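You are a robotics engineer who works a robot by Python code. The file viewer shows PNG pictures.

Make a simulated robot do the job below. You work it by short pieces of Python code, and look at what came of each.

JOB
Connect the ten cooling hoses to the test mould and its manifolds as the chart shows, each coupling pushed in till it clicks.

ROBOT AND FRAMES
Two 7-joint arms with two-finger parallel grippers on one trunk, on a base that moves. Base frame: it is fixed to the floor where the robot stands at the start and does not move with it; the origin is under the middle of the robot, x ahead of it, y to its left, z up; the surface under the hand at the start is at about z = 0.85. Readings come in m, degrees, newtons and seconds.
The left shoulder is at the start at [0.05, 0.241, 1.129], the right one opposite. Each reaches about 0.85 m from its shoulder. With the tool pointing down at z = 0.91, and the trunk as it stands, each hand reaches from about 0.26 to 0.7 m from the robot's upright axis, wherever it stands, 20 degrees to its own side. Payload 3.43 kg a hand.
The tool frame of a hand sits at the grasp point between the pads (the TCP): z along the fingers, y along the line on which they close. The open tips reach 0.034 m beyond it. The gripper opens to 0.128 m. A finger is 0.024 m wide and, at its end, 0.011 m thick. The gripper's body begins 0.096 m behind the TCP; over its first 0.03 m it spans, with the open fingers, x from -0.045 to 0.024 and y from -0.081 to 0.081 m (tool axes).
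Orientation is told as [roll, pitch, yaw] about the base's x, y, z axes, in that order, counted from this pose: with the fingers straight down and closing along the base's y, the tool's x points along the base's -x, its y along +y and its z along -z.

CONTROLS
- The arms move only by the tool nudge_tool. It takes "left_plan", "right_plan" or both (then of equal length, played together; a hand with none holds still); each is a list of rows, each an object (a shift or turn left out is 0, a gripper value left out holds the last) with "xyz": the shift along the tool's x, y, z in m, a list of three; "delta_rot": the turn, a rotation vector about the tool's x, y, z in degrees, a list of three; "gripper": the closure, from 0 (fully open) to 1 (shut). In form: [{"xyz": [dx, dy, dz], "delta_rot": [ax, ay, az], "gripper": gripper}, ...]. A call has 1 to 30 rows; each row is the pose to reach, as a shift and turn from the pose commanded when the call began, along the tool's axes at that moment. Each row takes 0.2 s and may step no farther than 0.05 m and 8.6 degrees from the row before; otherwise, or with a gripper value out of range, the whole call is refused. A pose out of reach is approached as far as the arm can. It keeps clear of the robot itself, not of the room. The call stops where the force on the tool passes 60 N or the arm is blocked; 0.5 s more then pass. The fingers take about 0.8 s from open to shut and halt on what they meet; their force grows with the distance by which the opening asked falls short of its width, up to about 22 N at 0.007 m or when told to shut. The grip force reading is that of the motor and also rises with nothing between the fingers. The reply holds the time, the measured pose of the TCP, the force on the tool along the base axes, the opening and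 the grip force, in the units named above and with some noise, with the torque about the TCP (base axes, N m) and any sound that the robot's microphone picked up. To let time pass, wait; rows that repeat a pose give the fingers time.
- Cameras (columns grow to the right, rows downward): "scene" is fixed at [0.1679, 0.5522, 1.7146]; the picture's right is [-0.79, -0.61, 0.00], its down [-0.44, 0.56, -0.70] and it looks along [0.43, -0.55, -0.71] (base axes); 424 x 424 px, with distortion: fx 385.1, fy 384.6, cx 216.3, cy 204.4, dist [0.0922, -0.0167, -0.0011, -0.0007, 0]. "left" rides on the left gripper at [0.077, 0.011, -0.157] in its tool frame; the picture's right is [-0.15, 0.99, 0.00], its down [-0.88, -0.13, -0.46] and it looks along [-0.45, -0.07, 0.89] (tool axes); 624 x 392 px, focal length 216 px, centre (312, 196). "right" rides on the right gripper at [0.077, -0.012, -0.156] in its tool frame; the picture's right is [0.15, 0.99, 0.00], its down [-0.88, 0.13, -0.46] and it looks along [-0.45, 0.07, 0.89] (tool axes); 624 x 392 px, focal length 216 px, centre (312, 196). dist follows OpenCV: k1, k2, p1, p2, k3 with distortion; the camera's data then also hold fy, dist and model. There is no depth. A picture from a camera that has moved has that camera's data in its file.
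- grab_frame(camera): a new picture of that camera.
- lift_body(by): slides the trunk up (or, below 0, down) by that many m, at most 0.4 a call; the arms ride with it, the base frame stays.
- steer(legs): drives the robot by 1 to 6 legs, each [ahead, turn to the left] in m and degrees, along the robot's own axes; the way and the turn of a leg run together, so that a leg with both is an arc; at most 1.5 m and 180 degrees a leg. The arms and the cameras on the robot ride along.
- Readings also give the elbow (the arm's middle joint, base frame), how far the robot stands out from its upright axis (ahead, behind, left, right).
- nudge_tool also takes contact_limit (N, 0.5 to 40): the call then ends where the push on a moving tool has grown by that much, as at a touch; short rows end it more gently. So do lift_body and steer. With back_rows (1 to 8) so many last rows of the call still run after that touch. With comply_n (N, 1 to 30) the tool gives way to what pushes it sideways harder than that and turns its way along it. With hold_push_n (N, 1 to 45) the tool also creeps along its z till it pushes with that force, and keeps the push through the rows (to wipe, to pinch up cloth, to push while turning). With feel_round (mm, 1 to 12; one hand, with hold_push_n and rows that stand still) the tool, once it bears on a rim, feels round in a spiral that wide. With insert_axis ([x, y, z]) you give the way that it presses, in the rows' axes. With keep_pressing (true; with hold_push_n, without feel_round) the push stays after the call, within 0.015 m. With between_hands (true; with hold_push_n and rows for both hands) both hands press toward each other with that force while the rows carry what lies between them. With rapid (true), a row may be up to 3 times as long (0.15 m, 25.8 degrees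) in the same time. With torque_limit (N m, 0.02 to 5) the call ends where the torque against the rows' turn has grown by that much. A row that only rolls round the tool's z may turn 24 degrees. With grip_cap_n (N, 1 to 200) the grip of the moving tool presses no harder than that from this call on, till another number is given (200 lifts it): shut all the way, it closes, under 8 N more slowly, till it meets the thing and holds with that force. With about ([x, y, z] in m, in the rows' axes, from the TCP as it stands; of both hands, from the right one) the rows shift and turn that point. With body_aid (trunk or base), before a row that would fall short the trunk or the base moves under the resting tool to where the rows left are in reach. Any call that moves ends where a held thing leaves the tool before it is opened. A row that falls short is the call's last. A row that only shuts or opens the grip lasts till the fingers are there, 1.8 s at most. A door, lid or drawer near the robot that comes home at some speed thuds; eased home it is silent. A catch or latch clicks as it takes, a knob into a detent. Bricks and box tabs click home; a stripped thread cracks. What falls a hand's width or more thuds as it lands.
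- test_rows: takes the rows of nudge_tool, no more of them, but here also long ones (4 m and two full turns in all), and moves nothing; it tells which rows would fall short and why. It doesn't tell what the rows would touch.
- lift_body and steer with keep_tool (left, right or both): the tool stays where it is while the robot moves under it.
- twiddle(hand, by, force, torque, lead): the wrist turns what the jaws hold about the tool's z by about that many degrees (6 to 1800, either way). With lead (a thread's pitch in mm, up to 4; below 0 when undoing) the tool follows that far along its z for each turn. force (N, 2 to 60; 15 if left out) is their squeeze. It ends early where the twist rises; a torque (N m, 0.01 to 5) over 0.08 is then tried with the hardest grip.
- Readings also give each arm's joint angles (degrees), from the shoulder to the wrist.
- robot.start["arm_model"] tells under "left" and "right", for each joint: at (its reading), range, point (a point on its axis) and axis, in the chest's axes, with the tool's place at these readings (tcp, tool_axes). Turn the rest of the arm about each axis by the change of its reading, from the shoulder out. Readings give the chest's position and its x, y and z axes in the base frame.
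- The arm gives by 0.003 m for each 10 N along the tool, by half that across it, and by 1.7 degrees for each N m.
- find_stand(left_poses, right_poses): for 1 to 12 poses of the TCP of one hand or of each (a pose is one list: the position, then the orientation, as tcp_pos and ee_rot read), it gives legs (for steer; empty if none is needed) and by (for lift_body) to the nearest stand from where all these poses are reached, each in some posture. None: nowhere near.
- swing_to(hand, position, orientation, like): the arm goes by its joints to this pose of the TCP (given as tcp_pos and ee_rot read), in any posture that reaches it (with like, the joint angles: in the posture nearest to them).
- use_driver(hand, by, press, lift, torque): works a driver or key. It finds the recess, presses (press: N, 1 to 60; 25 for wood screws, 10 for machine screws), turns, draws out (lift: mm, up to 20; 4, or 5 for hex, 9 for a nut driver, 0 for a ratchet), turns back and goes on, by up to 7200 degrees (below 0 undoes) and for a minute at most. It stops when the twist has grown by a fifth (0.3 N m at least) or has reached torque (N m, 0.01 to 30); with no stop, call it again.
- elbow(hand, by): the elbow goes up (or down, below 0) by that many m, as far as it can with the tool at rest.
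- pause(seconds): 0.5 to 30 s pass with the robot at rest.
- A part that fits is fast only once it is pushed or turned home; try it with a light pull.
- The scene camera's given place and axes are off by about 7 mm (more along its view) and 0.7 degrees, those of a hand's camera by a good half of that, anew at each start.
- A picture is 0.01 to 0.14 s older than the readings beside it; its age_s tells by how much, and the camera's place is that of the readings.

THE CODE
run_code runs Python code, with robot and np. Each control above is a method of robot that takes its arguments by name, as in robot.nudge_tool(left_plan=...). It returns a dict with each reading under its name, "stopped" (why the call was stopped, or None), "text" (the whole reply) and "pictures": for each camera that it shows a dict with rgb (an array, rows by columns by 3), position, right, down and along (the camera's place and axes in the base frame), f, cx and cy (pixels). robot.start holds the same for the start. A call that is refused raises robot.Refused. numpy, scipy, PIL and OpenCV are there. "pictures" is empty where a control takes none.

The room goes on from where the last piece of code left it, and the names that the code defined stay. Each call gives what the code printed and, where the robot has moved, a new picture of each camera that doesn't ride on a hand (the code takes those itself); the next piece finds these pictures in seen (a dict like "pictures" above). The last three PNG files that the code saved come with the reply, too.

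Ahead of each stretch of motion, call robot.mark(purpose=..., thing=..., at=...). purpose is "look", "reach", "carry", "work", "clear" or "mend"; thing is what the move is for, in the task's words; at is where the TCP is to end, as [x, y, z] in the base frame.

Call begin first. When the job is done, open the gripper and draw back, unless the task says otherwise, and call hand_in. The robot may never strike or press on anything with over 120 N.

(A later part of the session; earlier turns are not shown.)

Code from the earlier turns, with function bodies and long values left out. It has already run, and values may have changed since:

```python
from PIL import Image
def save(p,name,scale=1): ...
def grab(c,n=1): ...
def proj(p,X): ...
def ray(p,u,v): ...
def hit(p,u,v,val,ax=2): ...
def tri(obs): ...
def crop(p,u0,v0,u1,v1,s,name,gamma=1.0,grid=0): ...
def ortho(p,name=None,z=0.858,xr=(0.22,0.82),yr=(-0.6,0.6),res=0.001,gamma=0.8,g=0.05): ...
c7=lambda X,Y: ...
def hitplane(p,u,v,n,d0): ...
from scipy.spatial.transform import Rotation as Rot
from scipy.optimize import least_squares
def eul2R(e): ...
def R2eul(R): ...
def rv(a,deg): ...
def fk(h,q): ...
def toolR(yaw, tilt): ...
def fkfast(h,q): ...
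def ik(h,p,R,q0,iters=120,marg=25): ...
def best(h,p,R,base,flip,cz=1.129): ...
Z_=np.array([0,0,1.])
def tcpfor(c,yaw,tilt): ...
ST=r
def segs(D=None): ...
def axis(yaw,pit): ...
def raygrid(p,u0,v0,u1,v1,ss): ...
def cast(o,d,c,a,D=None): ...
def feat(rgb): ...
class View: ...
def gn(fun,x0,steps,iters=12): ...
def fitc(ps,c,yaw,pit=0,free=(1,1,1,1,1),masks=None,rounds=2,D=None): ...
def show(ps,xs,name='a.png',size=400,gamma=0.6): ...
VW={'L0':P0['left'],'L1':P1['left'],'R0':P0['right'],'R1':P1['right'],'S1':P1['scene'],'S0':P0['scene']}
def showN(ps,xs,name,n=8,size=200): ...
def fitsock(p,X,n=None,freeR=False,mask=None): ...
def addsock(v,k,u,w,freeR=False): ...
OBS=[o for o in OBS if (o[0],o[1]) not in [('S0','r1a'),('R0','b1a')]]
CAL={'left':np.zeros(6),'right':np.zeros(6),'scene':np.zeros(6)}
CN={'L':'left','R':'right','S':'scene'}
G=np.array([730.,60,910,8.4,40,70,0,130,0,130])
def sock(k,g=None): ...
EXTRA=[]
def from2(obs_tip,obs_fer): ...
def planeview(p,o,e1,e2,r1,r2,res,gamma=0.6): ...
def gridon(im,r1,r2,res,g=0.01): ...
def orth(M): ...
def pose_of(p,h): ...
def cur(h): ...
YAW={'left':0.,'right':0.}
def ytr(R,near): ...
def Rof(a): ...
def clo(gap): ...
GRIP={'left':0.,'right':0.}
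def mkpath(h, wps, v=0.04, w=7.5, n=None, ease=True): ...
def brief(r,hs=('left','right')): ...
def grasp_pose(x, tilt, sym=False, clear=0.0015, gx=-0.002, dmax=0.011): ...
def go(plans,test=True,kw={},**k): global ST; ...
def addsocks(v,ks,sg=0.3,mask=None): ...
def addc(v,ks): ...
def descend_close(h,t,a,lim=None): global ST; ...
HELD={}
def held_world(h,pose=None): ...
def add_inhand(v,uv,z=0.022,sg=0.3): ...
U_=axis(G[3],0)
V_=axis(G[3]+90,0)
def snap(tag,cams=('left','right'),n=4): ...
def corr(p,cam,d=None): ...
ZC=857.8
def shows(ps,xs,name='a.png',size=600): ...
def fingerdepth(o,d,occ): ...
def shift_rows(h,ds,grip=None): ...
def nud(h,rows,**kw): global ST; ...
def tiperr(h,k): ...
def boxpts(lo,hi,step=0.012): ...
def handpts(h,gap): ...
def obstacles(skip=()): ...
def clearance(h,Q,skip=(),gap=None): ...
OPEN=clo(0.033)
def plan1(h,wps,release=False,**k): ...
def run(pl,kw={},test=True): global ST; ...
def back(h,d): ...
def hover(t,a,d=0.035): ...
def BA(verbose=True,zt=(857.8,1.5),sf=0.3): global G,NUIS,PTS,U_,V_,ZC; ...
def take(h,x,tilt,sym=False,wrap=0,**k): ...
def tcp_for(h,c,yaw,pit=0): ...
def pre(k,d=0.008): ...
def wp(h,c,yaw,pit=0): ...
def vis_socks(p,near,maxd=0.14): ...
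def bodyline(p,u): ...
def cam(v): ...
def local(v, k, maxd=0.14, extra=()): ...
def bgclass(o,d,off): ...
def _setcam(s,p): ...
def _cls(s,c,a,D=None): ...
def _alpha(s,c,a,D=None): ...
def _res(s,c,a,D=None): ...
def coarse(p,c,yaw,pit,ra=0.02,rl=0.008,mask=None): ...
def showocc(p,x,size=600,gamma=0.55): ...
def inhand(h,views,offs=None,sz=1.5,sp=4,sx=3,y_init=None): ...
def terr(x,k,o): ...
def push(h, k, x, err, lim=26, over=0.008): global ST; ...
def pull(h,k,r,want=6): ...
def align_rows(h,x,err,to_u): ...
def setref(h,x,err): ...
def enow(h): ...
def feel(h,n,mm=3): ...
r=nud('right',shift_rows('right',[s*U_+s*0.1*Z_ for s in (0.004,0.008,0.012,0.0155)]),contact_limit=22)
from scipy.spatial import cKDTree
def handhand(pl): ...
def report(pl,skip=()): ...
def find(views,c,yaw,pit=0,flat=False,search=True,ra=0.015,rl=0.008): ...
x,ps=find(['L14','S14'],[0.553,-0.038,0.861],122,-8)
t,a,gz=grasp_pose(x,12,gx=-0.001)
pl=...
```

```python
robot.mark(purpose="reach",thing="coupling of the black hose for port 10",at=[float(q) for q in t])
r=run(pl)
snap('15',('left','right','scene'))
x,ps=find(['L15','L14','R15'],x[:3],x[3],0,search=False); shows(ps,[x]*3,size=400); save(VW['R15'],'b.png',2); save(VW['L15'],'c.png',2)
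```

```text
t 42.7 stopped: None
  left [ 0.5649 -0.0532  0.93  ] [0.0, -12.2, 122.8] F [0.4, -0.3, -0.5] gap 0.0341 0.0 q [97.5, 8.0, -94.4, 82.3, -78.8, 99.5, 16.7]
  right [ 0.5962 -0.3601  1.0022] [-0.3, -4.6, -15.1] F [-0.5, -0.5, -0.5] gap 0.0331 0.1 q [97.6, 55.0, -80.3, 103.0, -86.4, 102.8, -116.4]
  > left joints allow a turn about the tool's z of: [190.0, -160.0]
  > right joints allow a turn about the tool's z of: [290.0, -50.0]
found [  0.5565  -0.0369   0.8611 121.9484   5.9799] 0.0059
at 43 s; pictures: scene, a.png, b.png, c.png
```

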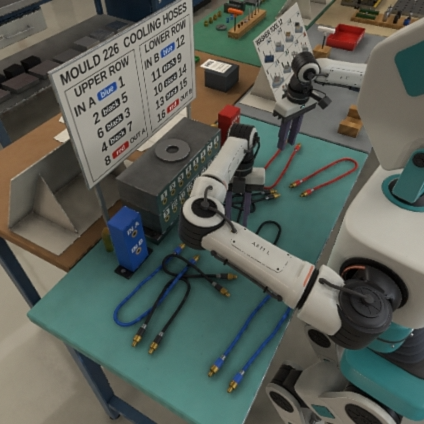

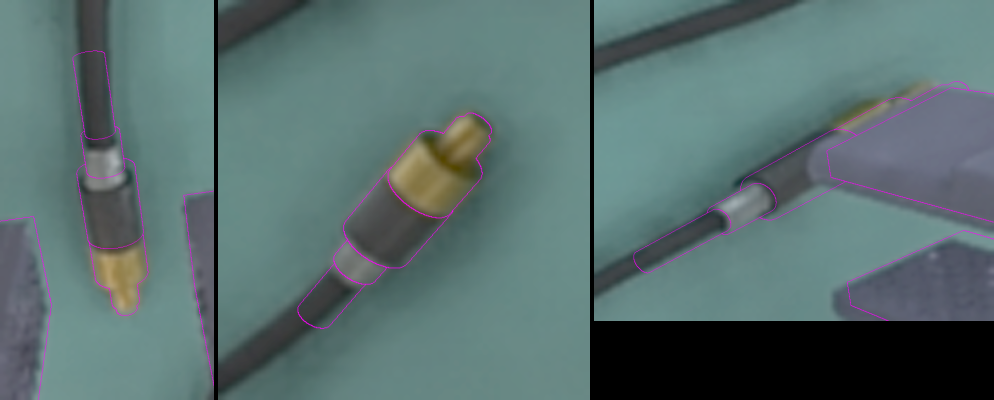

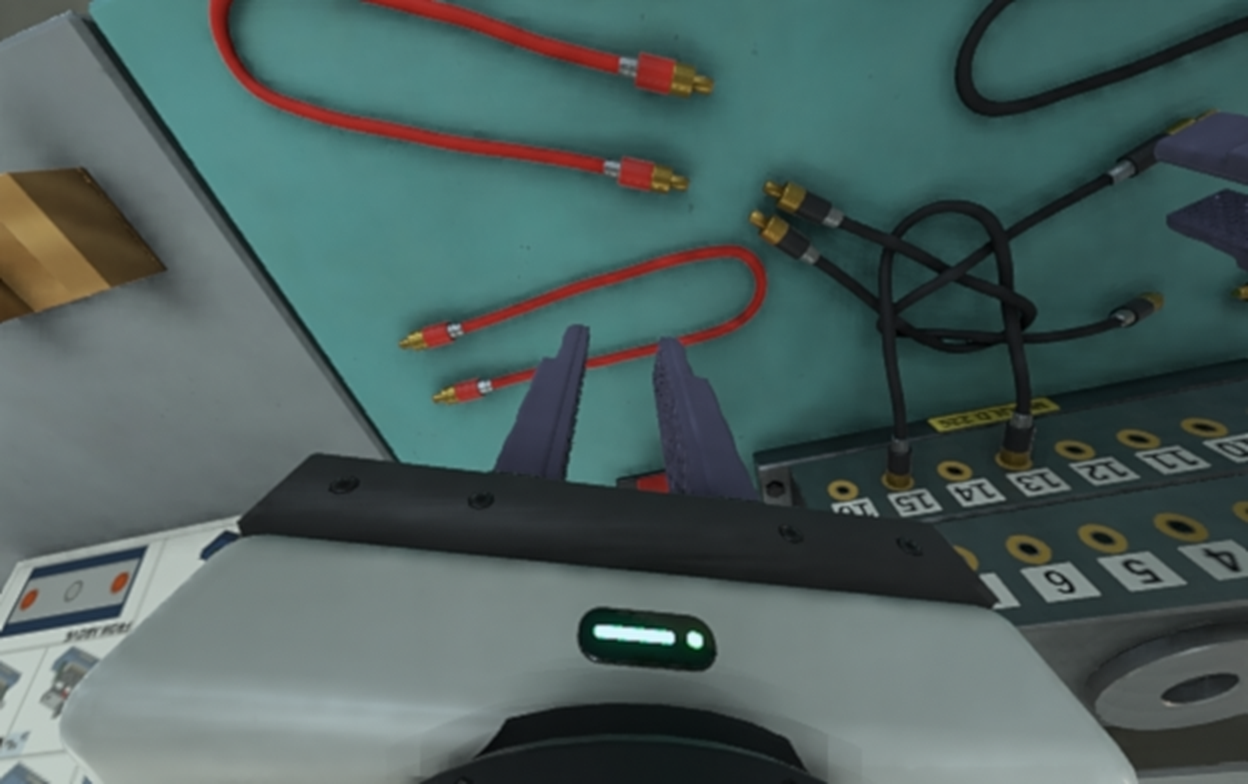

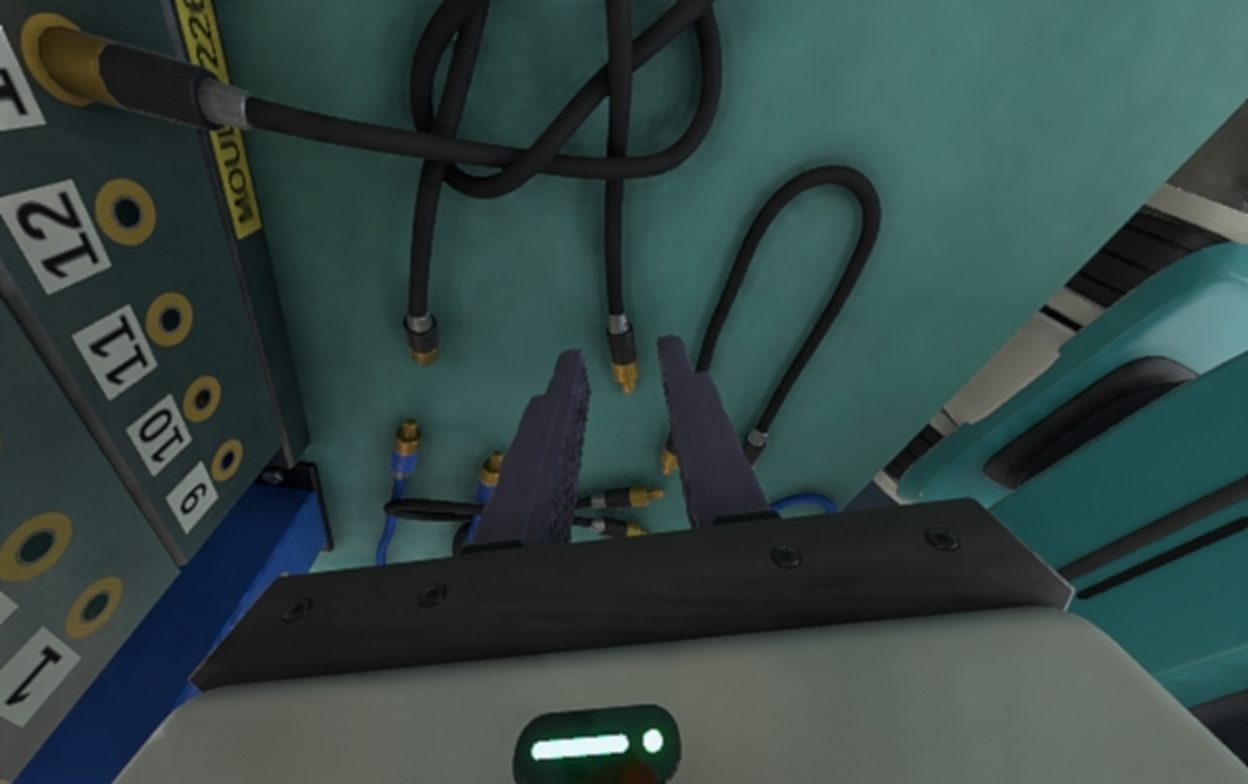

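```python
addsocks('L15',[9,10,11,12,1,2]); addsocks('R15',[16,14,12,11,10,6,5,4]); addc('R15',['r2a','r2b','r1a','r1b']); addc('L15',['b2b']); BA()
x,ps=find(['L15','L14','R15'],x[:3],x[3],0,search=False); shows(ps,[x]*3,size=400)
x1,_=find(['L15','L14'],x[:3],x[3],0,search=False)
```

```text
L15 9 dv 5.3 dz 0.4 0.0051
L15 10 dv 5.0 dz 0.2 0.0063
L15 11 dv 4.7 dz 0.1 0.0064
L15 12 dv 4.4 dz -0.1 0.0087
L15 1 dv 5.6 dz 0.9 0.0063
L15 2 dv 5.1 dz 1.4 0.0084
R15 16 dv 0.6 dz -0.7 0.0037
R15 14 dv 0.7 dz -0.7 0.005
R15 12 dv 0.9 dz -0.6 0.005
R15 11 dv 1.0 dz -0.5 0.0058
R15 10 dv 0.8 dz -0.5 0.0054
R15 6 dv 1.0 dz -0.5 0.005
R15 5 dv 1.0 dz -0.5 0.0044
R15 4 dv 1.0 dz -0.4 0.0051
R15 r2a [0.4708 0.2053 0.    ] 0.0061
R15 r2b [0.132  0.1823 0.    ] 0.0065
R15 r1a [-0.2576  1.3068  0.    ] 0.0064
R15 r1b [-0.1418  1.0431  0.    ] 0.0065
L15 b2b [-1.2989  5.7511  0.    ] 0.0061
L15 0.89
cost 41.5 358 {'left': array([-0.63, -2.93, -0.5 ,  0.26,  0.27,  0.2 ,  0.12]), 'right': array([ 0.72,  2.71, -9.43,  0.04,  0.1 ,  0.14, -0.2 ]), 'scene': array([ -0.88,  -3.15, -10.54,  -0.47,  -0.02,  -0.14,   0.09])}
G [721.24  67.36 914.79   8.33  39.97  70.12   0.1  130.02   0.14 130.16] zc 857.97 sd [0.61 0.44 1.16 0.12]
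found [  0.5562  -0.037    0.861  121.7654   3.4028] 0.0059
found [  0.5564  -0.0368   0.8628 122.3694  -0.4006] 0.0052
at 43 s; pictures: a.png
```

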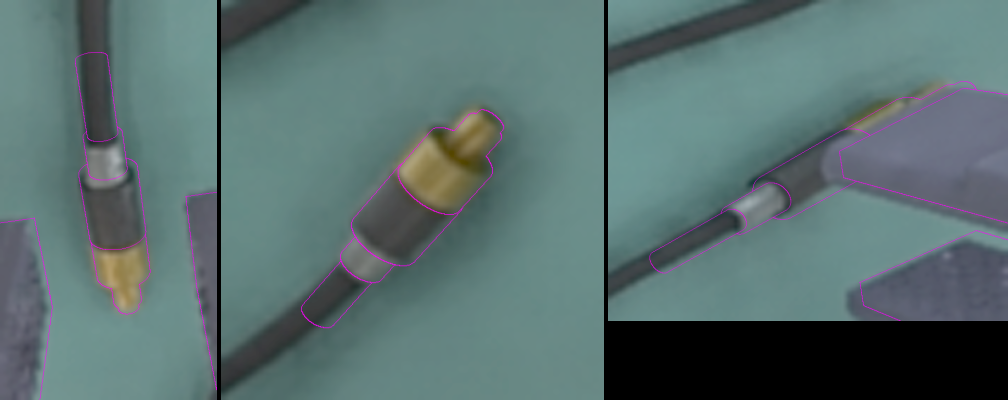

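```python
qL0=[97.9,44.2,-81,99,-81.9,103.3,-123.8]; qR0=[94.5,34.2,-75.7,105.3,-81.7,105.1,-107.3]
QV={'L0':qL0,'L1':qL0,'L2':qL0,'L14':qL0,'R0':qR0,'R1':qR0,'R2':[91.2,21.9,-84.2,79.7,-89.9,96.3,-111.4],'R4':[90.6,28.9,-87.1,91.9,-107.6,80.1,-123.8],'R7':[90.6,26.4,-87.0,86.2,-107.2,79.1,-127.2],'R8':[90.8,10.8,-87.1,72.8,-99.9,86.5,-124.8],'R9':[92.2,15.8,-88.0,84.4,-106.2,82.7,-118.7],
    'L15':ST['left_joint angles'],'R15':ST['right_joint angles']}
DQ={'left':np.zeros(7),'right':np.zeros(7)}
JAC={}
def jac(v):
    if v not in JAC:
        h=CN[v[0]]; t,R,pts,axs=fkfast(h,QV[v]); tw,Rw=pose_of(VW[v],h); M=Rw@R.T
        pts=(pts-t)@M.T+tw; axs=axs@M.T; JAC[v]=(np.cross(axs,VW[v]['position']-pts).T*np.pi/180,axs.T*np.pi/180)
    return JAC[v]
def moved(p,dt,w):
    q=dict(p); Rw=Rot.from_rotvec(w).as_matrix(); q['position']=p['position']+dt
    for k in ('right','down','along'): q[k]=Rw@p[k]
    return q
def armfix(v,dq,nu):
    Jt,Jr=jac(v); return moved(VW[v],Jt@dq+nu[:3]*1e-3,Jr@dq+np.radians(nu[3:]))
NS=np.array([.7,.7,.7,.12,.12,.12])
def BA(verbose=True,zt=(857.8,1.0),sf=0.3):
    global G,PTS,U_,V_,ZC,NUIS
    ks=sorted({o[1] for o in OBS if o[1][0]!='s'}); vs=sorted({o[0] for o in OBS}); hv=[v for v in vs if v[0]!='S']; n1=32+2*len(ks); n0=n1+14
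    x0=np.r_[CAL['left'],CAL['right'],CAL['scene'],G,ZC,np.concatenate([PTS[k][:2]*1e3 for k in ks]),DQ['left'],DQ['right'],np.zeros(6*len(hv))]
    by={v:[o for o in OBS if o[0]==v] for v in vs}
    def f(x,show=False):
        cal={'left':x[:7],'right':x[7:14],'scene':x[14:21]}; g=x[21:31]; r=[]; SS={}; dq={'L':x[n1:n1+7],'R':x[n1+7:n0]}
        for v in vs:
            p=VW[v]
            if v in hv: i=n0+6*hv.index(v); p=armfix(v,dq[v[0]],x[i:i+6])
            X=[]
            for _,k,uv,sg in by[v]:
                if k[0]=='s':
                    if k not in SS: SS[k]=sock(k[1:],g)
                    X.append(SS[k])
                else: X.append(np.r_[x[32+2*ks.index(k):34+2*ks.index(k)],x[31]]*1e-3)
            e=proj(corr(p,CN[v[0]],cal[CN[v[0]]]),X)-np.array([o[2] for o in by[v]]); r.append((e/np.array([o[3] for o in by[v]])[:,None]).ravel())
            if show and np.abs(r[-1]).max()>2.5: print(v,np.abs(e).max().round(2))
        hp=np.array([2.5,2.5,6,.25,.25,.25,sf])
        pr=np.r_[x[:7]/hp,x[7:14]/hp,x[14:21]/[4,4,10,.4,.4,.4,sf],(x[31]-zt[0])/zt[1],(g[4]-40)/0.03,(g[5]-70)/0.1,g[6]/.3,g[8]/.3,(g[7]-130)/.3,(g[9]-130)/.3,x[n1:n0]/0.25,x[n0:]/np.tile(NS,len(hv))]
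        return np.concatenate(r+[pr]+[e(cal,g) for e in EXTRA])
    s=least_squares(f,x0,loss='soft_l1',f_scale=2,max_nfev=10); x=s.x; f(x,verbose)
    CAL['left'],CAL['right'],CAL['scene']=x[:7],x[7:14],x[14:21]; G=x[21:31]; ZC=x[31]; NUIS={v:x[n0+6*i:n0+6*i+6] for i,v in enumerate(hv)}; DQ['left'],DQ['right']=x[n1:n1+7],x[n1+7:n0]
    PTS={k:np.r_[x[32+2*i:34+2*i],ZC]*1e-3 for i,k in enumerate(ks)}; U_=axis(G[3],0); V_=axis(G[3]+90,0)
    print('cost',round(s.cost,1),len(s.fun),{k:v.round(2) for k,v in CAL.items()}); print('G',G.round(2),'zc',ZC.round(2),'dq',DQ['left'].round(2),DQ['right'].round(2))
# gripper screws: same place on both hands, mirrored about y=0
def blob(p,u,v,r=5):
    im=p['rgb'][int(v)-9:int(v)+10,int(u)-9:int(u)+10].astype(float).sum(-1); w=np.maximum(np.median(im)-im-8,0); Y,X=np.mgrid[-9:10,-9:10]
    return int(u)+(w*X).sum()/w.sum(),int(v)+(w*Y).sum()/w.sum()
SCR={'left':[blob(VW['L1'],u/2,v/2) for u,v in [(298,609),(432,595),(786,556),(942,539)]],'right':[blob(VW['R1'],u/2,v/2) for u,v in [(344,485),(481,500),(791,533),(909,546)]]}
def screw_pts(cal,h):
    v=h[0].upper()+'1'; t,R=pose_of(VW[v],h); p=corr(VW[v],h,cal[h]); o=R.T@(p['position']-t); out=[]
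    for uv in SCR[h]: d=R.T@ray(p,*uv); out.append((o+d*(0.0225-o[0])/d[0])*1e3)
    return np.array(out)
for h in SCR: print(h,screw_pts(CAL,h).round(1))
BA()
for h in SCR: print(h,screw_pts(CAL,h).round(1))
print({k:v.round(2) for k,v in NUIS.items()})
```

```text
left [[  22.5  -52.6 -106.6]
 [  22.5  -28.9 -106.8]
 [  22.5   28.6 -107. ]
 [  22.5   52.3 -106.9]]
right [[  22.5  -52.8 -105.4]
 [  22.5  -28.9 -105.4]
 [  22.5   29.1 -105.5]
 [  22.5   52.8 -105.5]]
L15 1.05
cost 51.1 373 {'left': array([-0.61, -3.  , -0.55,  0.38,  0.34,  0.26,  0.03]), 'right': array([ 0.71,  2.73, -9.44, -0.02,  0.09,  0.14, -0.24]), 'scene': array([ -0.88,  -3.15, -10.54,  -0.47,  -0.02,  -0.15,   0.1 ])}
G [721.23  67.39 914.79   8.36  39.96  70.09   0.11 130.     0.14 130.12] zc 857.98 dq [-0.08 -0.05  0.09 -0.14 -0.09 -0.1  -0.05] [-0.03 -0.   -0.01  0.01 -0.01 -0.03  0.  ]
left [[  22.5  -52.8 -106.2]
 [  22.5  -29.  -106.5]
 [  22.5   28.7 -106.9]
 [  22.5   52.5 -106.8]]
right [[  22.5  -52.8 -105.6]
 [  22.5  -28.9 -105.5]
 [  22.5   29.1 -105.7]
 [  22.5   52.7 -105.6]]
{'L0': array([ 0.02, -0.02, -0.01,  0.  , -0.01,  0.07]), 'L1': array([-0.02,  0.03,  0.04,  0.01,  0.01,  0.04]), 'L15': array([ 0.04, -0.06, -0.04, -0.13,  0.01, -0.18]), 'L2': array([ 0.  ,  0.02, -0.  ,  0.05, -0.01,  0.04]), 'R0': array([-0.  ,  0.01, -0.01,  0.05,  0.04,  0.01]), 'R1': array([ 0.  , -0.  ,  0.02, -0.02, -0.04,  0.05]), 'R15': array([-0.01, -0.03,  0.03, -0.  , -0.01, -0.05]), 'R2': array([ 0.06, -0.01, -0.12, -0.04,  0.01, -0.06]), 'R4': array([-0.04, -0.01, -0.04, -0.05,  0.13, -0.05]), 'R7': array([ 0.03, -0.  ,  0.03,  0.05, -0.06, -0.  ]), 'R8': array([-0.05,  0.03,  0.09,  0.06, -0.09,  0.12])}
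at 43 s; pictures: none, as the robot has not moved
```

```python
class _S: pass
def least_squares(f,x0,**k):
    x=np.array(x0,float)
    for it in range(6):
        r=f(x); w=(1+(r/2)**2)**-0.25; J=np.stack([(f(x+1e-3*e)-r)/1e-3 for e in np.eye(len(x))],1)*w[:,None]
        dx=-np.linalg.solve(J.T@J+1e-8*np.eye(len(x)),J.T@(r*w)); x+=dx
        if np.abs(dx).max()<0.02: break
    s=_S(); s.x=x; s.fun=f(x); s.cost=0.5*(s.fun**2).sum(); s.jac=J; return s
def e_screw(cal,g):
    a=screw_pts(cal,'left'); b=screw_pts(cal,'right')
    return np.r_[a[:,1].mean()/0.2,b[:,1].mean()/0.2,(a[:,2].mean()-b[:,2].mean())/0.3,((a[3,1]-a[0,1])-(b[3,1]-b[0,1]))/0.4,(a[3,2]-a[0,2])/0.4,(b[3,2]-b[0,2])/0.4]
EXTRA.append(e_screw)
BA()
for h in SCR: print(h,screw_pts(CAL,h).round(1))
print({k:v.round(2) for k,v in NUIS.items()})
```

```text
cost 34.7 379 {'left': array([-0.55, -4.08, -0.82,  0.22,  0.32,  0.09, -0.06]), 'right': array([  0.66,   2.52, -10.75,   0.  ,   0.08,   0.1 ,  -0.09]), 'scene': array([ -0.2 ,  -2.17, -10.58,  -0.46,  -0.01,  -0.18,   0.09])}
G [719.86  67.72 914.5    8.36  39.98  70.07   0.05 129.99   0.04 130.04] zc 858.0 dq [-0.09 -0.04 -0.02 -0.04 -0.06 -0.05 -0.02] [-0.11 -0.08 -0.03 -0.04  0.05 -0.04  0.03]
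left [[  22.5  -53.4 -105.6]
 [  22.5  -29.3 -105.8]
 [  22.5   29.3 -105.9]
 [  22.5   53.5 -105.7]]
right [[  22.5  -53.5 -105.8]
 [  22.5  -29.3 -105.7]
 [  22.5   29.5 -105.8]
 [  22.5   53.4 -105.7]]
{'L0': array([ 0.35, -0.39, -0.25, -0.  , -0.  ,  0.  ]), 'L1': array([-0.11,  0.18,  0.49,  0.03,  0.01, -0.02]), 'L15': array([ 0.05, -0.29, -0.65, -0.07, -0.01,  0.07]), 'L2': array([-0.23,  0.45,  0.24,  0.03, -0.03, -0.03]), 'R0': array([ 0.  ,  0.26, -0.22,  0.03,  0.02,  0.01]), 'R1': array([ 0.17,  0.2 ,  0.05, -0.03, -0.03,  0.06]), 'R15': array([ 0.01, -0.37,  0.18, -0.01,  0.03, -0.04]), 'R2': array([ 0.35, -0.05, -0.87,  0.01,  0.02, -0.04]), 'R4': array([-0.45, -0.06, -0.18, -0.04,  0.02, -0.07]), 'R7': array([ 0.06, -0.24,  0.34,  0.06, -0.02,  0.02]), 'R8': array([-0.23,  0.31,  0.59,  0.  , -0.03,  0.07])}
at 43 s; pictures: none, as the robot has not moved
```

```python
EXTRA_Q=True
_jac=jac
def armfix(v,dq,nu): return moved(VW[v],nu[:3]*1e-3,np.radians(nu[3:]))
BA()
x,ps=find(['L15','L14','R15'],x[:3],x[3],0,search=False); x1,_=find(['L15','L14'],x[:3],x[3],0,search=False); shows(ps,[x]*3,size=400)
for k in ['INB',9,12,13,15,16,'OUTB']: print(k,sock(k))
```

```text
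cost 37.0 379 {'left': array([-0.57, -4.39, -0.65,  0.2 ,  0.31,  0.09, -0.03]), 'right': array([  0.62,   2.39, -10.58,   0.12,   0.14,   0.12,  -0.09]), 'scene': array([  0.28,  -2.3 , -11.27,  -0.44,  -0.03,  -0.16,   0.09])}
G [719.97  67.48 915.03   8.36  39.99  70.08   0.03 130.05   0.06 130.06] zc 858.29 dq [-0. -0. -0. -0. -0. -0. -0.] [-0. -0. -0. -0.  0. -0.  0.]
found [  0.5557  -0.0371   0.8605 121.509    1.7896] 0.0059
found [  0.5561  -0.0373   0.8614 122.3489   0.089 ] 0.0055
INB [0.7011 0.1961 0.915 ]
9 [0.72   0.0675 0.915 ]
12 [ 0.7374 -0.0512  0.915 ]
13 [ 0.7432 -0.0908  0.915 ]
15 [ 0.7549 -0.1699  0.915 ]
16 [ 0.7607 -0.2095  0.915 ]
OUTB [ 0.7797 -0.3382  0.915 ]
at 43 s; pictures: a.png
```

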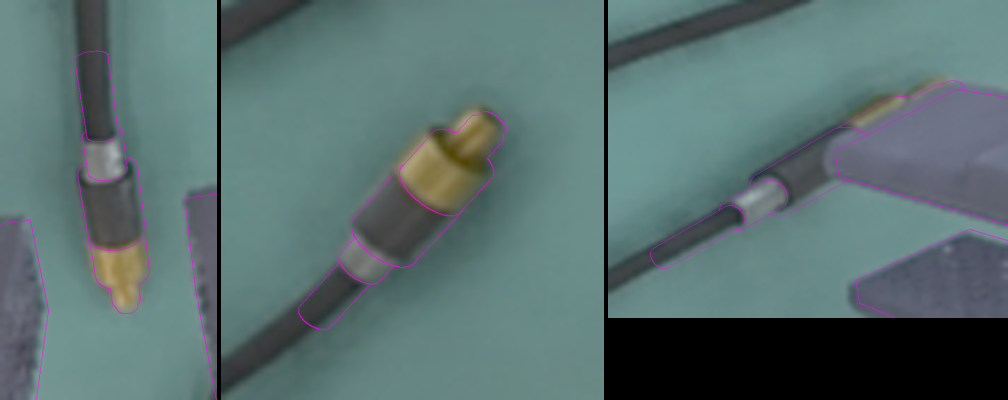

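```python
def snap(tag,cams=('left','right'),n=4):
    occ=[(*cur(h),max(ST[h+'_finger_gap'],0.0155)) for h in ('left','right')]
    for c in cams:
        p=grab(c,n); p['occ']=occ; VW[c[0].upper()+tag]=p
        if c!='scene': QV[c[0].upper()+tag]=ST[c+'_joint angles']
def tcp_for(h,c,yaw,pit=0):
    g,pa,sym=HELD[h]; a=(yaw+180,-(pa+pit)) if sym else (yaw,pa+pit)
    return np.array(c)-Rof([*a,0])@g,a
x[2]=0.8595; x[4]=1
r=take('left',x,12,clear=0.0007)
assert 0.013<r['left_finger_gap']<0.017
snap('16',('left',))
y,xx,ps=inhand('left',['L16']); shows(ps,[xx],size=400)
c=held_world('left')[:3]
pl={'left':plan1('left',[wp('left',c+0.04*axis(118,0)+[0,0,0.018],119),wp('left',c+0.13*axis(112,0)+[0,0,0.04],114)],v=0.022)}; report(pl)
robot.mark(purpose="carry",thing="black hose, drawn out of the weave toward port 10",at=[float(q) for q in pl['left'][1][-1][:3]])
r=run(pl)
snap('17',('left','right','scene')); save(VW['R17'],'b.png',2)
```

```text
t 44.2 stopped: None
  left [ 0.5603 -0.0434  0.885 ] [0.2, -11.7, 121.3] F [0.2, -0.6, 0.3] gap 0.0149 22.2 q [93.6, 10.2, -97.0, 85.9, -82.6, 95.1, 16.4]
  > left joints allow a turn about the tool's z of: [180.0, -160.0]
in tool [-0.0023  0.0004  0.0277] [-0.9823  0.0044  0.1872]
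(array([-0.0023,  0.    ,  0.0277]), np.float64(10.78972309794572), False)
in hand [-1.9 -0.1 27.9] [13.4  0.2] was [-2.3  0.  27.7] 10.8 0.0079
left 8 ['body-mould 82mm@0', 'body-c13 95mm@0', 'cam-c13 107mm@0', 'cam-mould 108mm@0', 'cam-c15 110mm@0']
hands 116mm@0
t 46.2 stopped: None
  left [0.5105 0.0753 0.9258] [0.0, -10.7, 114.5] F [3.8, -4.9, 0.1] gap 0.0149 22.1 q [99.8, 34.7, -95.6, 112.7, -80.4, 97.4, 11.7]
  > left joints allow a turn about the tool's z of: [180.0, -160.0]
at 46 s; pictures: scene, a.png, b.png
```

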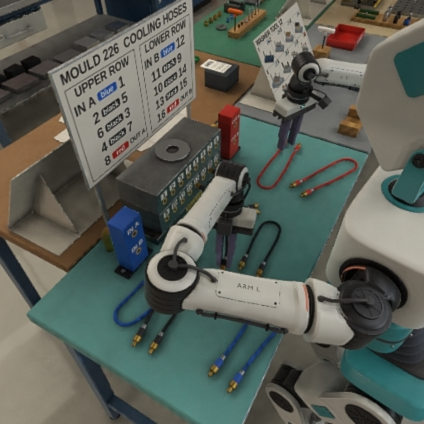

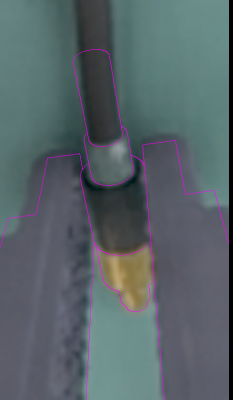

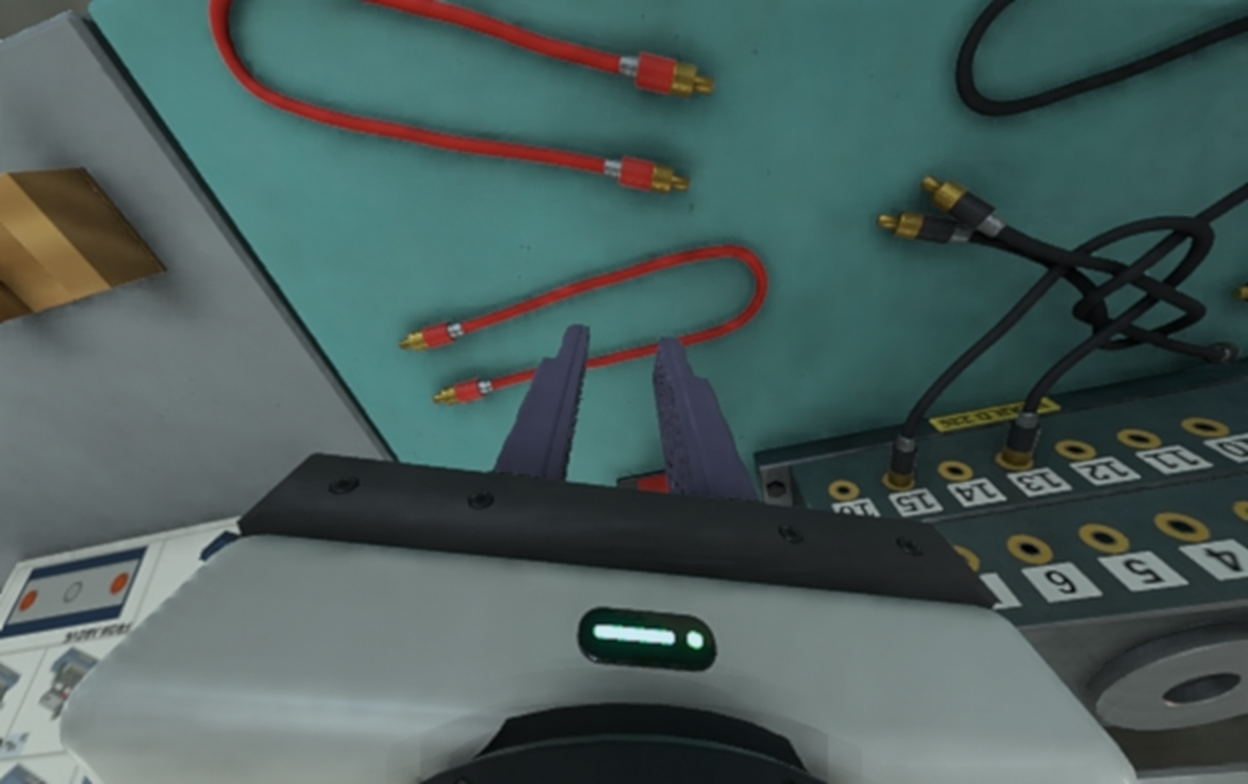

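```python
crop(VW['R17'],430,70,624,250,7,'a.png',0.45,10); save(VW['L17'],'b.png',2); crop(VW['S17'],170,160,290,290,8,'c.png',0.55,10)
```

```text
at 46 s; pictures: a.png, b.png, c.png
```

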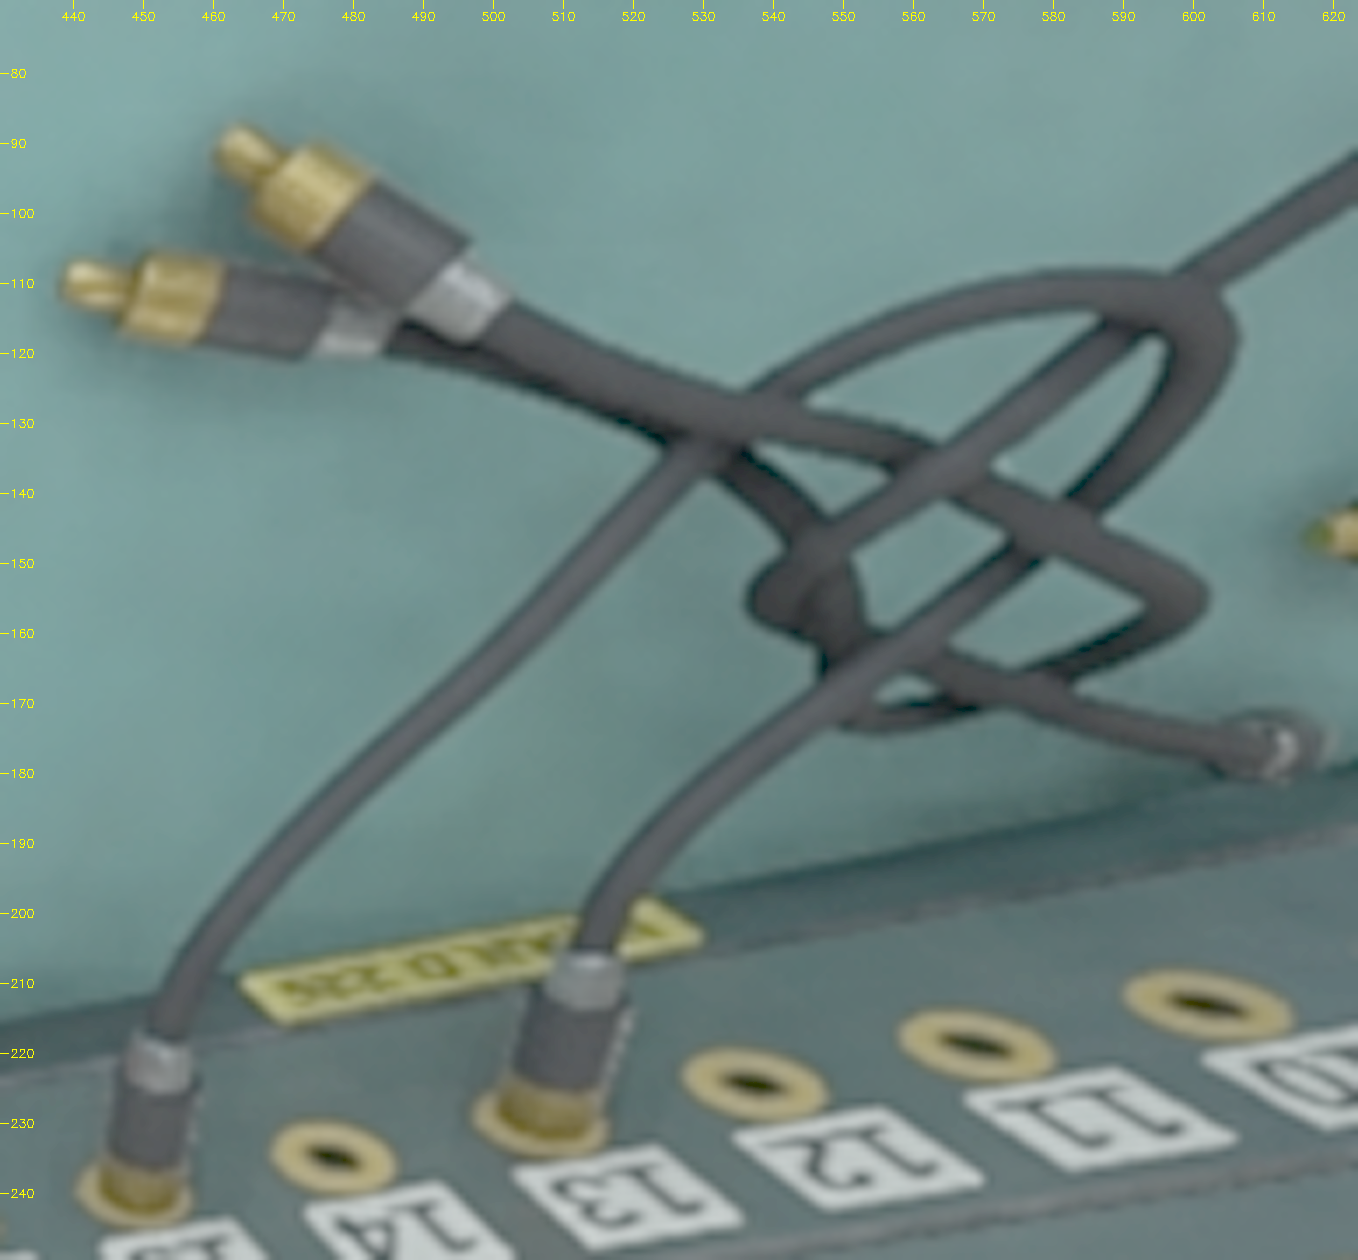

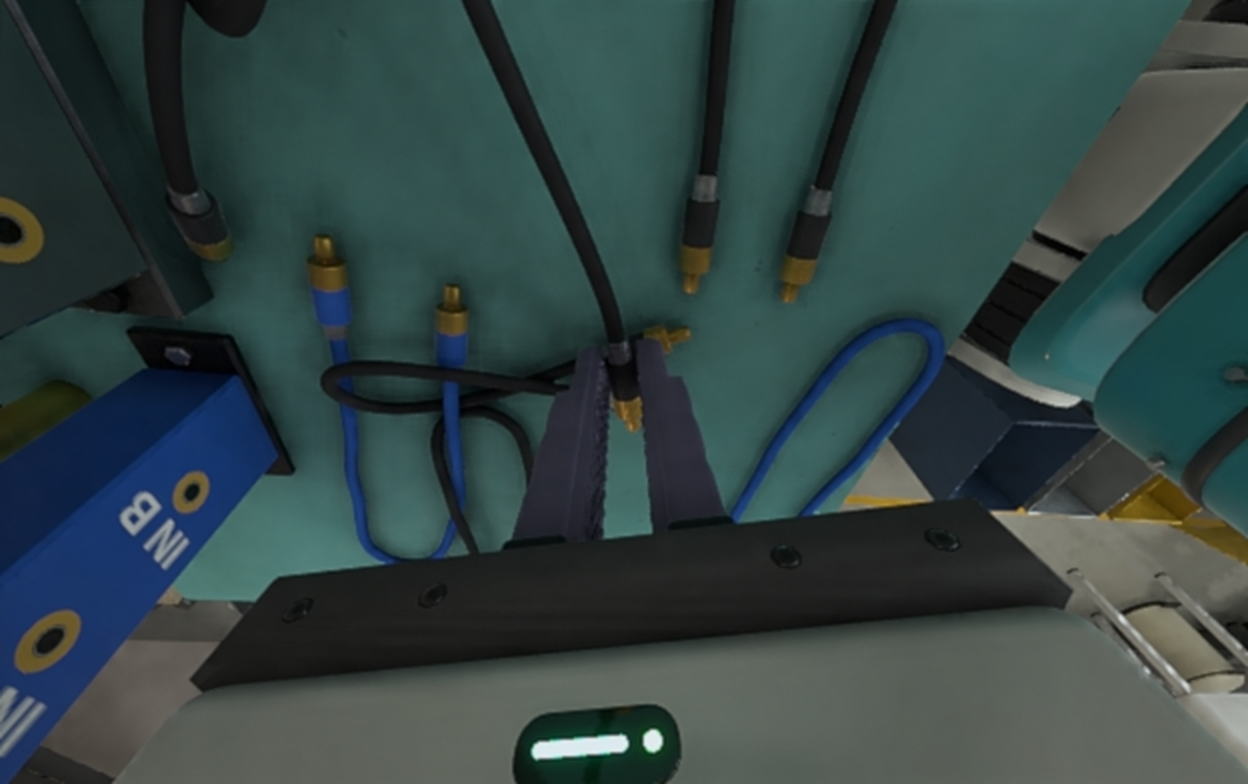

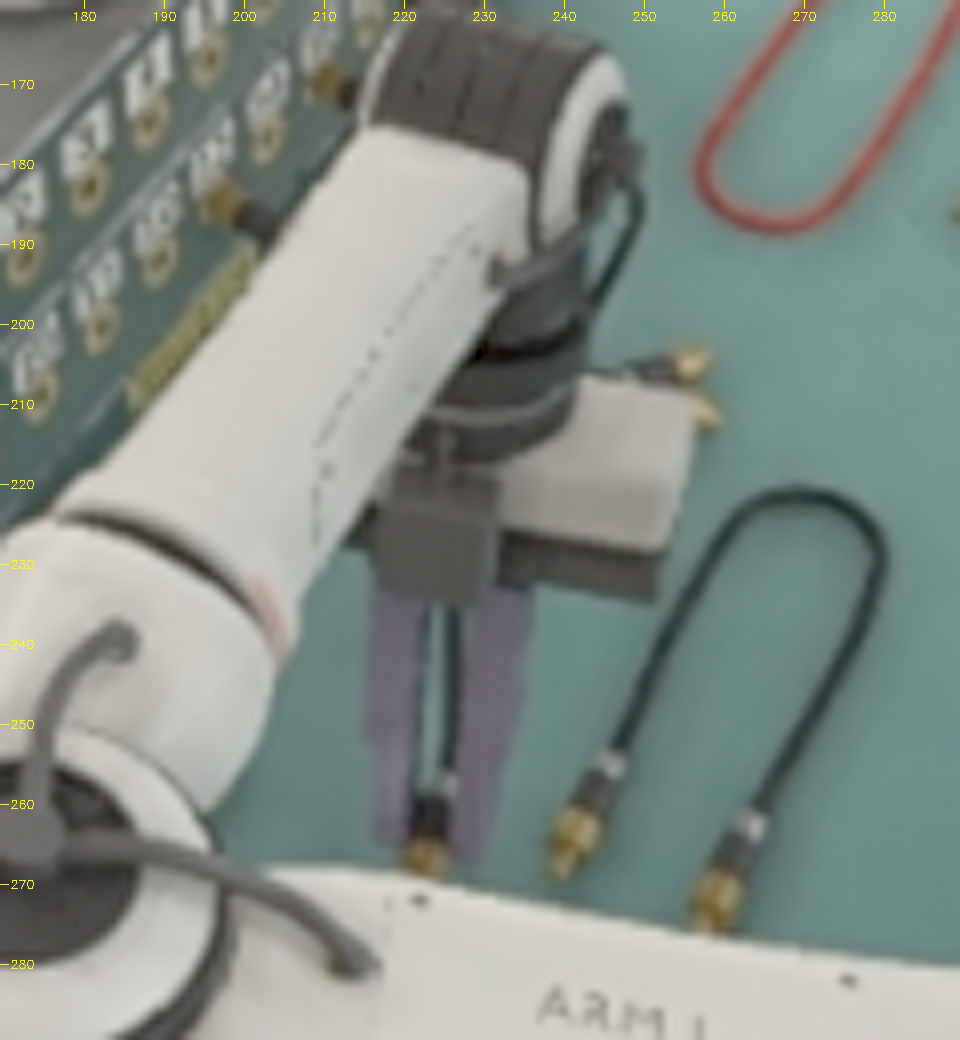

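```python
y,xx,ps=inhand('left',['L17']); 
pl={'left':plan1('left',[wp('left',[0.545,-0.01,0.885],122),wp('left',[0.578,-0.062,0.872],124)],v=0.025)}; report(pl)
robot.mark(purpose="mend",thing="slacken the woven black hoses",at=[float(q) for q in pl['left'][1][-1][:3]])
r=run(pl)
snap('18',('left','right')); crop(VW['R18'],360,50,624,250,5,'a.png',0.45,10); crop(VW['L18'],120,0,480,230,4,'b.png',0.45,10)
```

```text
in hand [-1.1 -0.  26.9] [12.8  0.6] was [-2.3  0.  27.7] 10.8 0.0072
left 8 ['body-mould 59mm@7', 'body-c13 76mm@7', 'cam-mould 80mm@7', 'finger-c13 85mm@7', 'cam-c15 98mm@7']
hands 91mm@7
t 48.4 stopped: None
  left [ 0.5806 -0.0652  0.8957] [0.2, -10.8, 123.7] F [-0.3, -0.2, 0.4] gap 0.0149 22.4 q [94.6, 5.7, -96.2, 77.6, -81.3, 95.8, 15.2]
  > left joints allow a turn about the tool's z of: [180.0, -160.0]
at 48 s; pictures: scene, a.png, b.png
```

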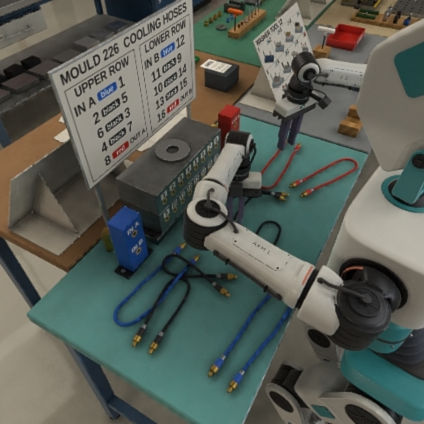

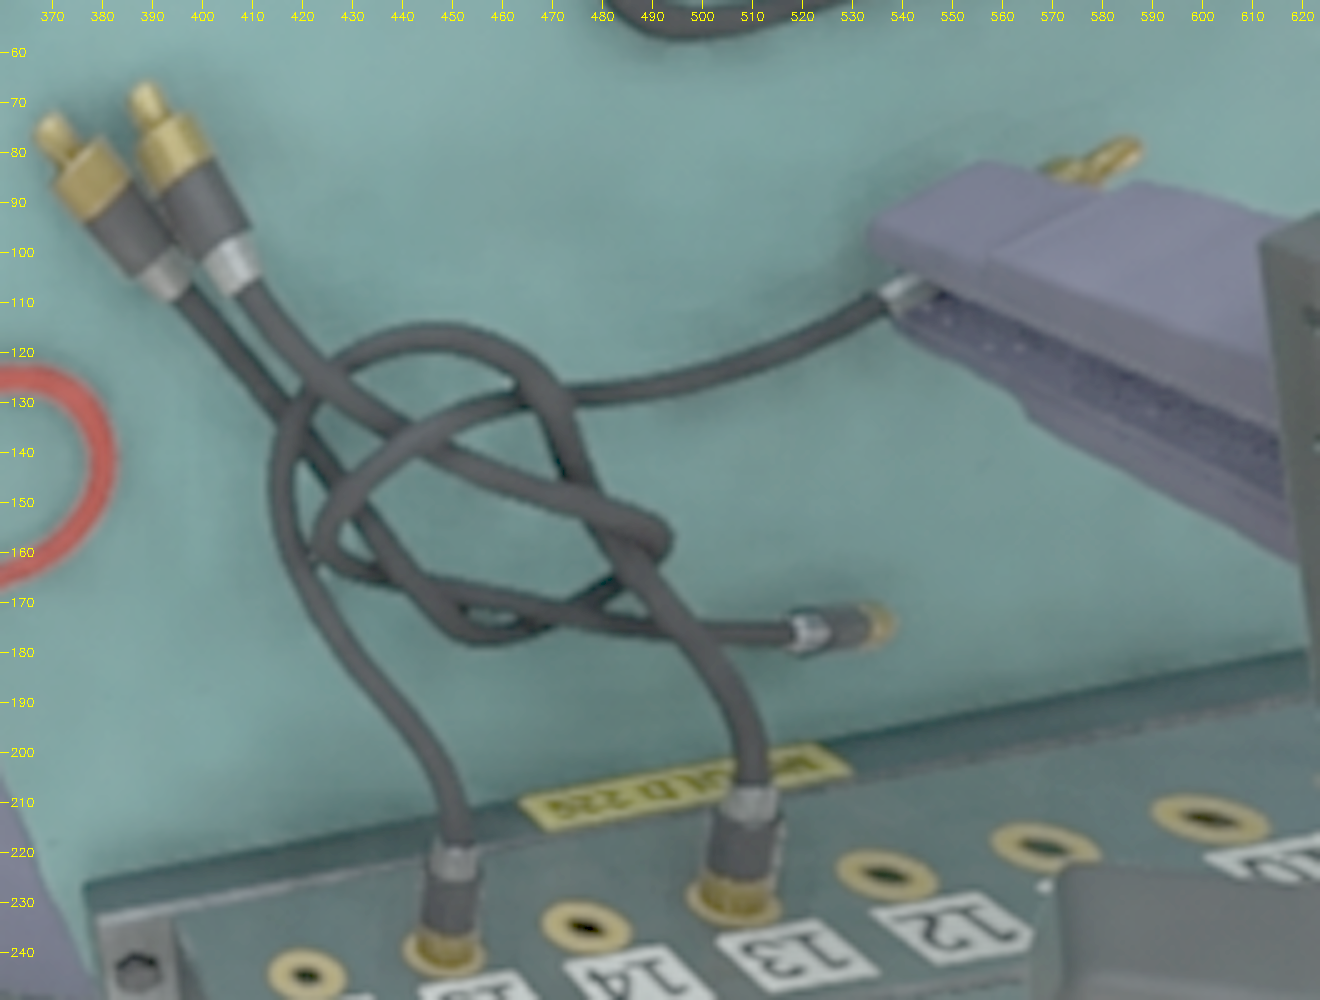

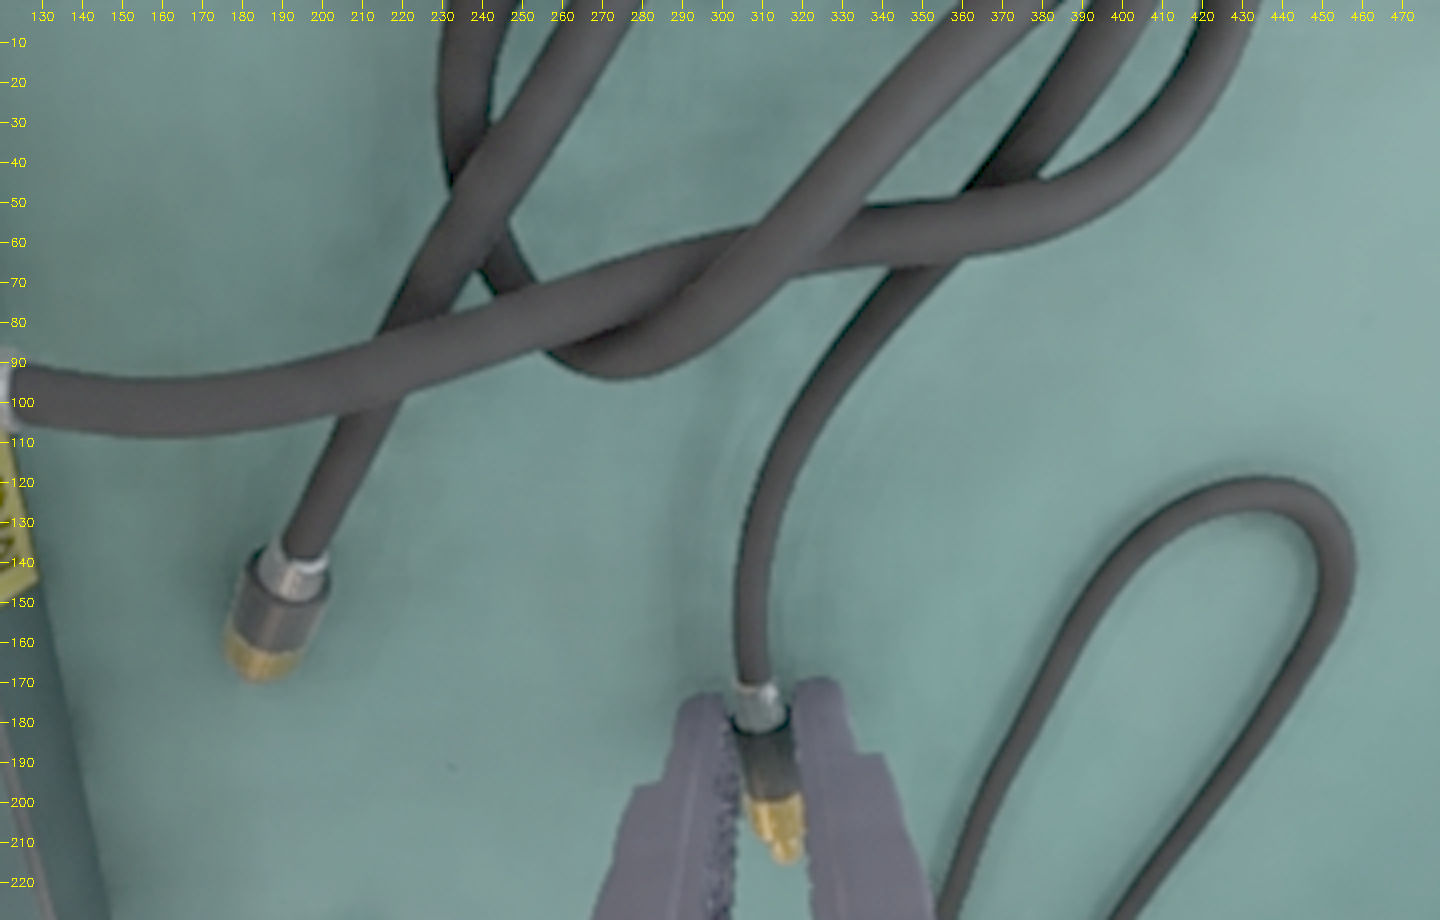

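```python
t,R=cur('left'); a=tuple(ytr(R,YAW['left'])[:2])
rows0=[dict(xyz=[float(q) for q in R.T@np.array([0,0,-0.009])]),dict(xyz=[float(q) for q in R.T@np.array([0,0,-0.009])],gripper=OPEN)]
GRIP['left']=OPEN
rows,Q=mkpath('left',[(t+[0,0.005,0.045],(a[0]-5,a[1]),None),([0.57,0.03,0.99],(70,8),None),([0.585,0.10,1.01],(10,3),None)])
pl={'left':(rows0+rows,Q)}; report(pl)
robot.mark(purpose="clear",thing="end of the woven black hose",at=[float(q) for q in Q[-1][:3]])
r=run(pl)
snap('19',('left','right','scene')); crop(VW['R19'],360,50,624,250,5,'a.png',0.45,10); crop(VW['L19'],0,90,270,290,5,'b.png',0.45,10); crop(VW['S19'],190,160,300,260,10,'c.png',0.55,10)
```

```text
left 19 ['body-mould 62mm@0', 'finger-c13 84mm@0', 'cam-mould 87mm@0', 'body-c13 96mm@0', 'finger-mould 114mm@16']
hands 75mm@3
t 52.9 stopped: None
  left [0.5848 0.1003 1.0089] [-0.3, -3.2, 10.1] F [0.3, -0.1, -0.4] gap 0.0327 0.1 q [100.2, 41.0, -81.8, 103.0, -82.0, 101.5, -106.9]
  > left joints allow a turn about the tool's z of: [60.0, -280.0]
at 53 s; pictures: scene, a.png, b.png, c.png
```

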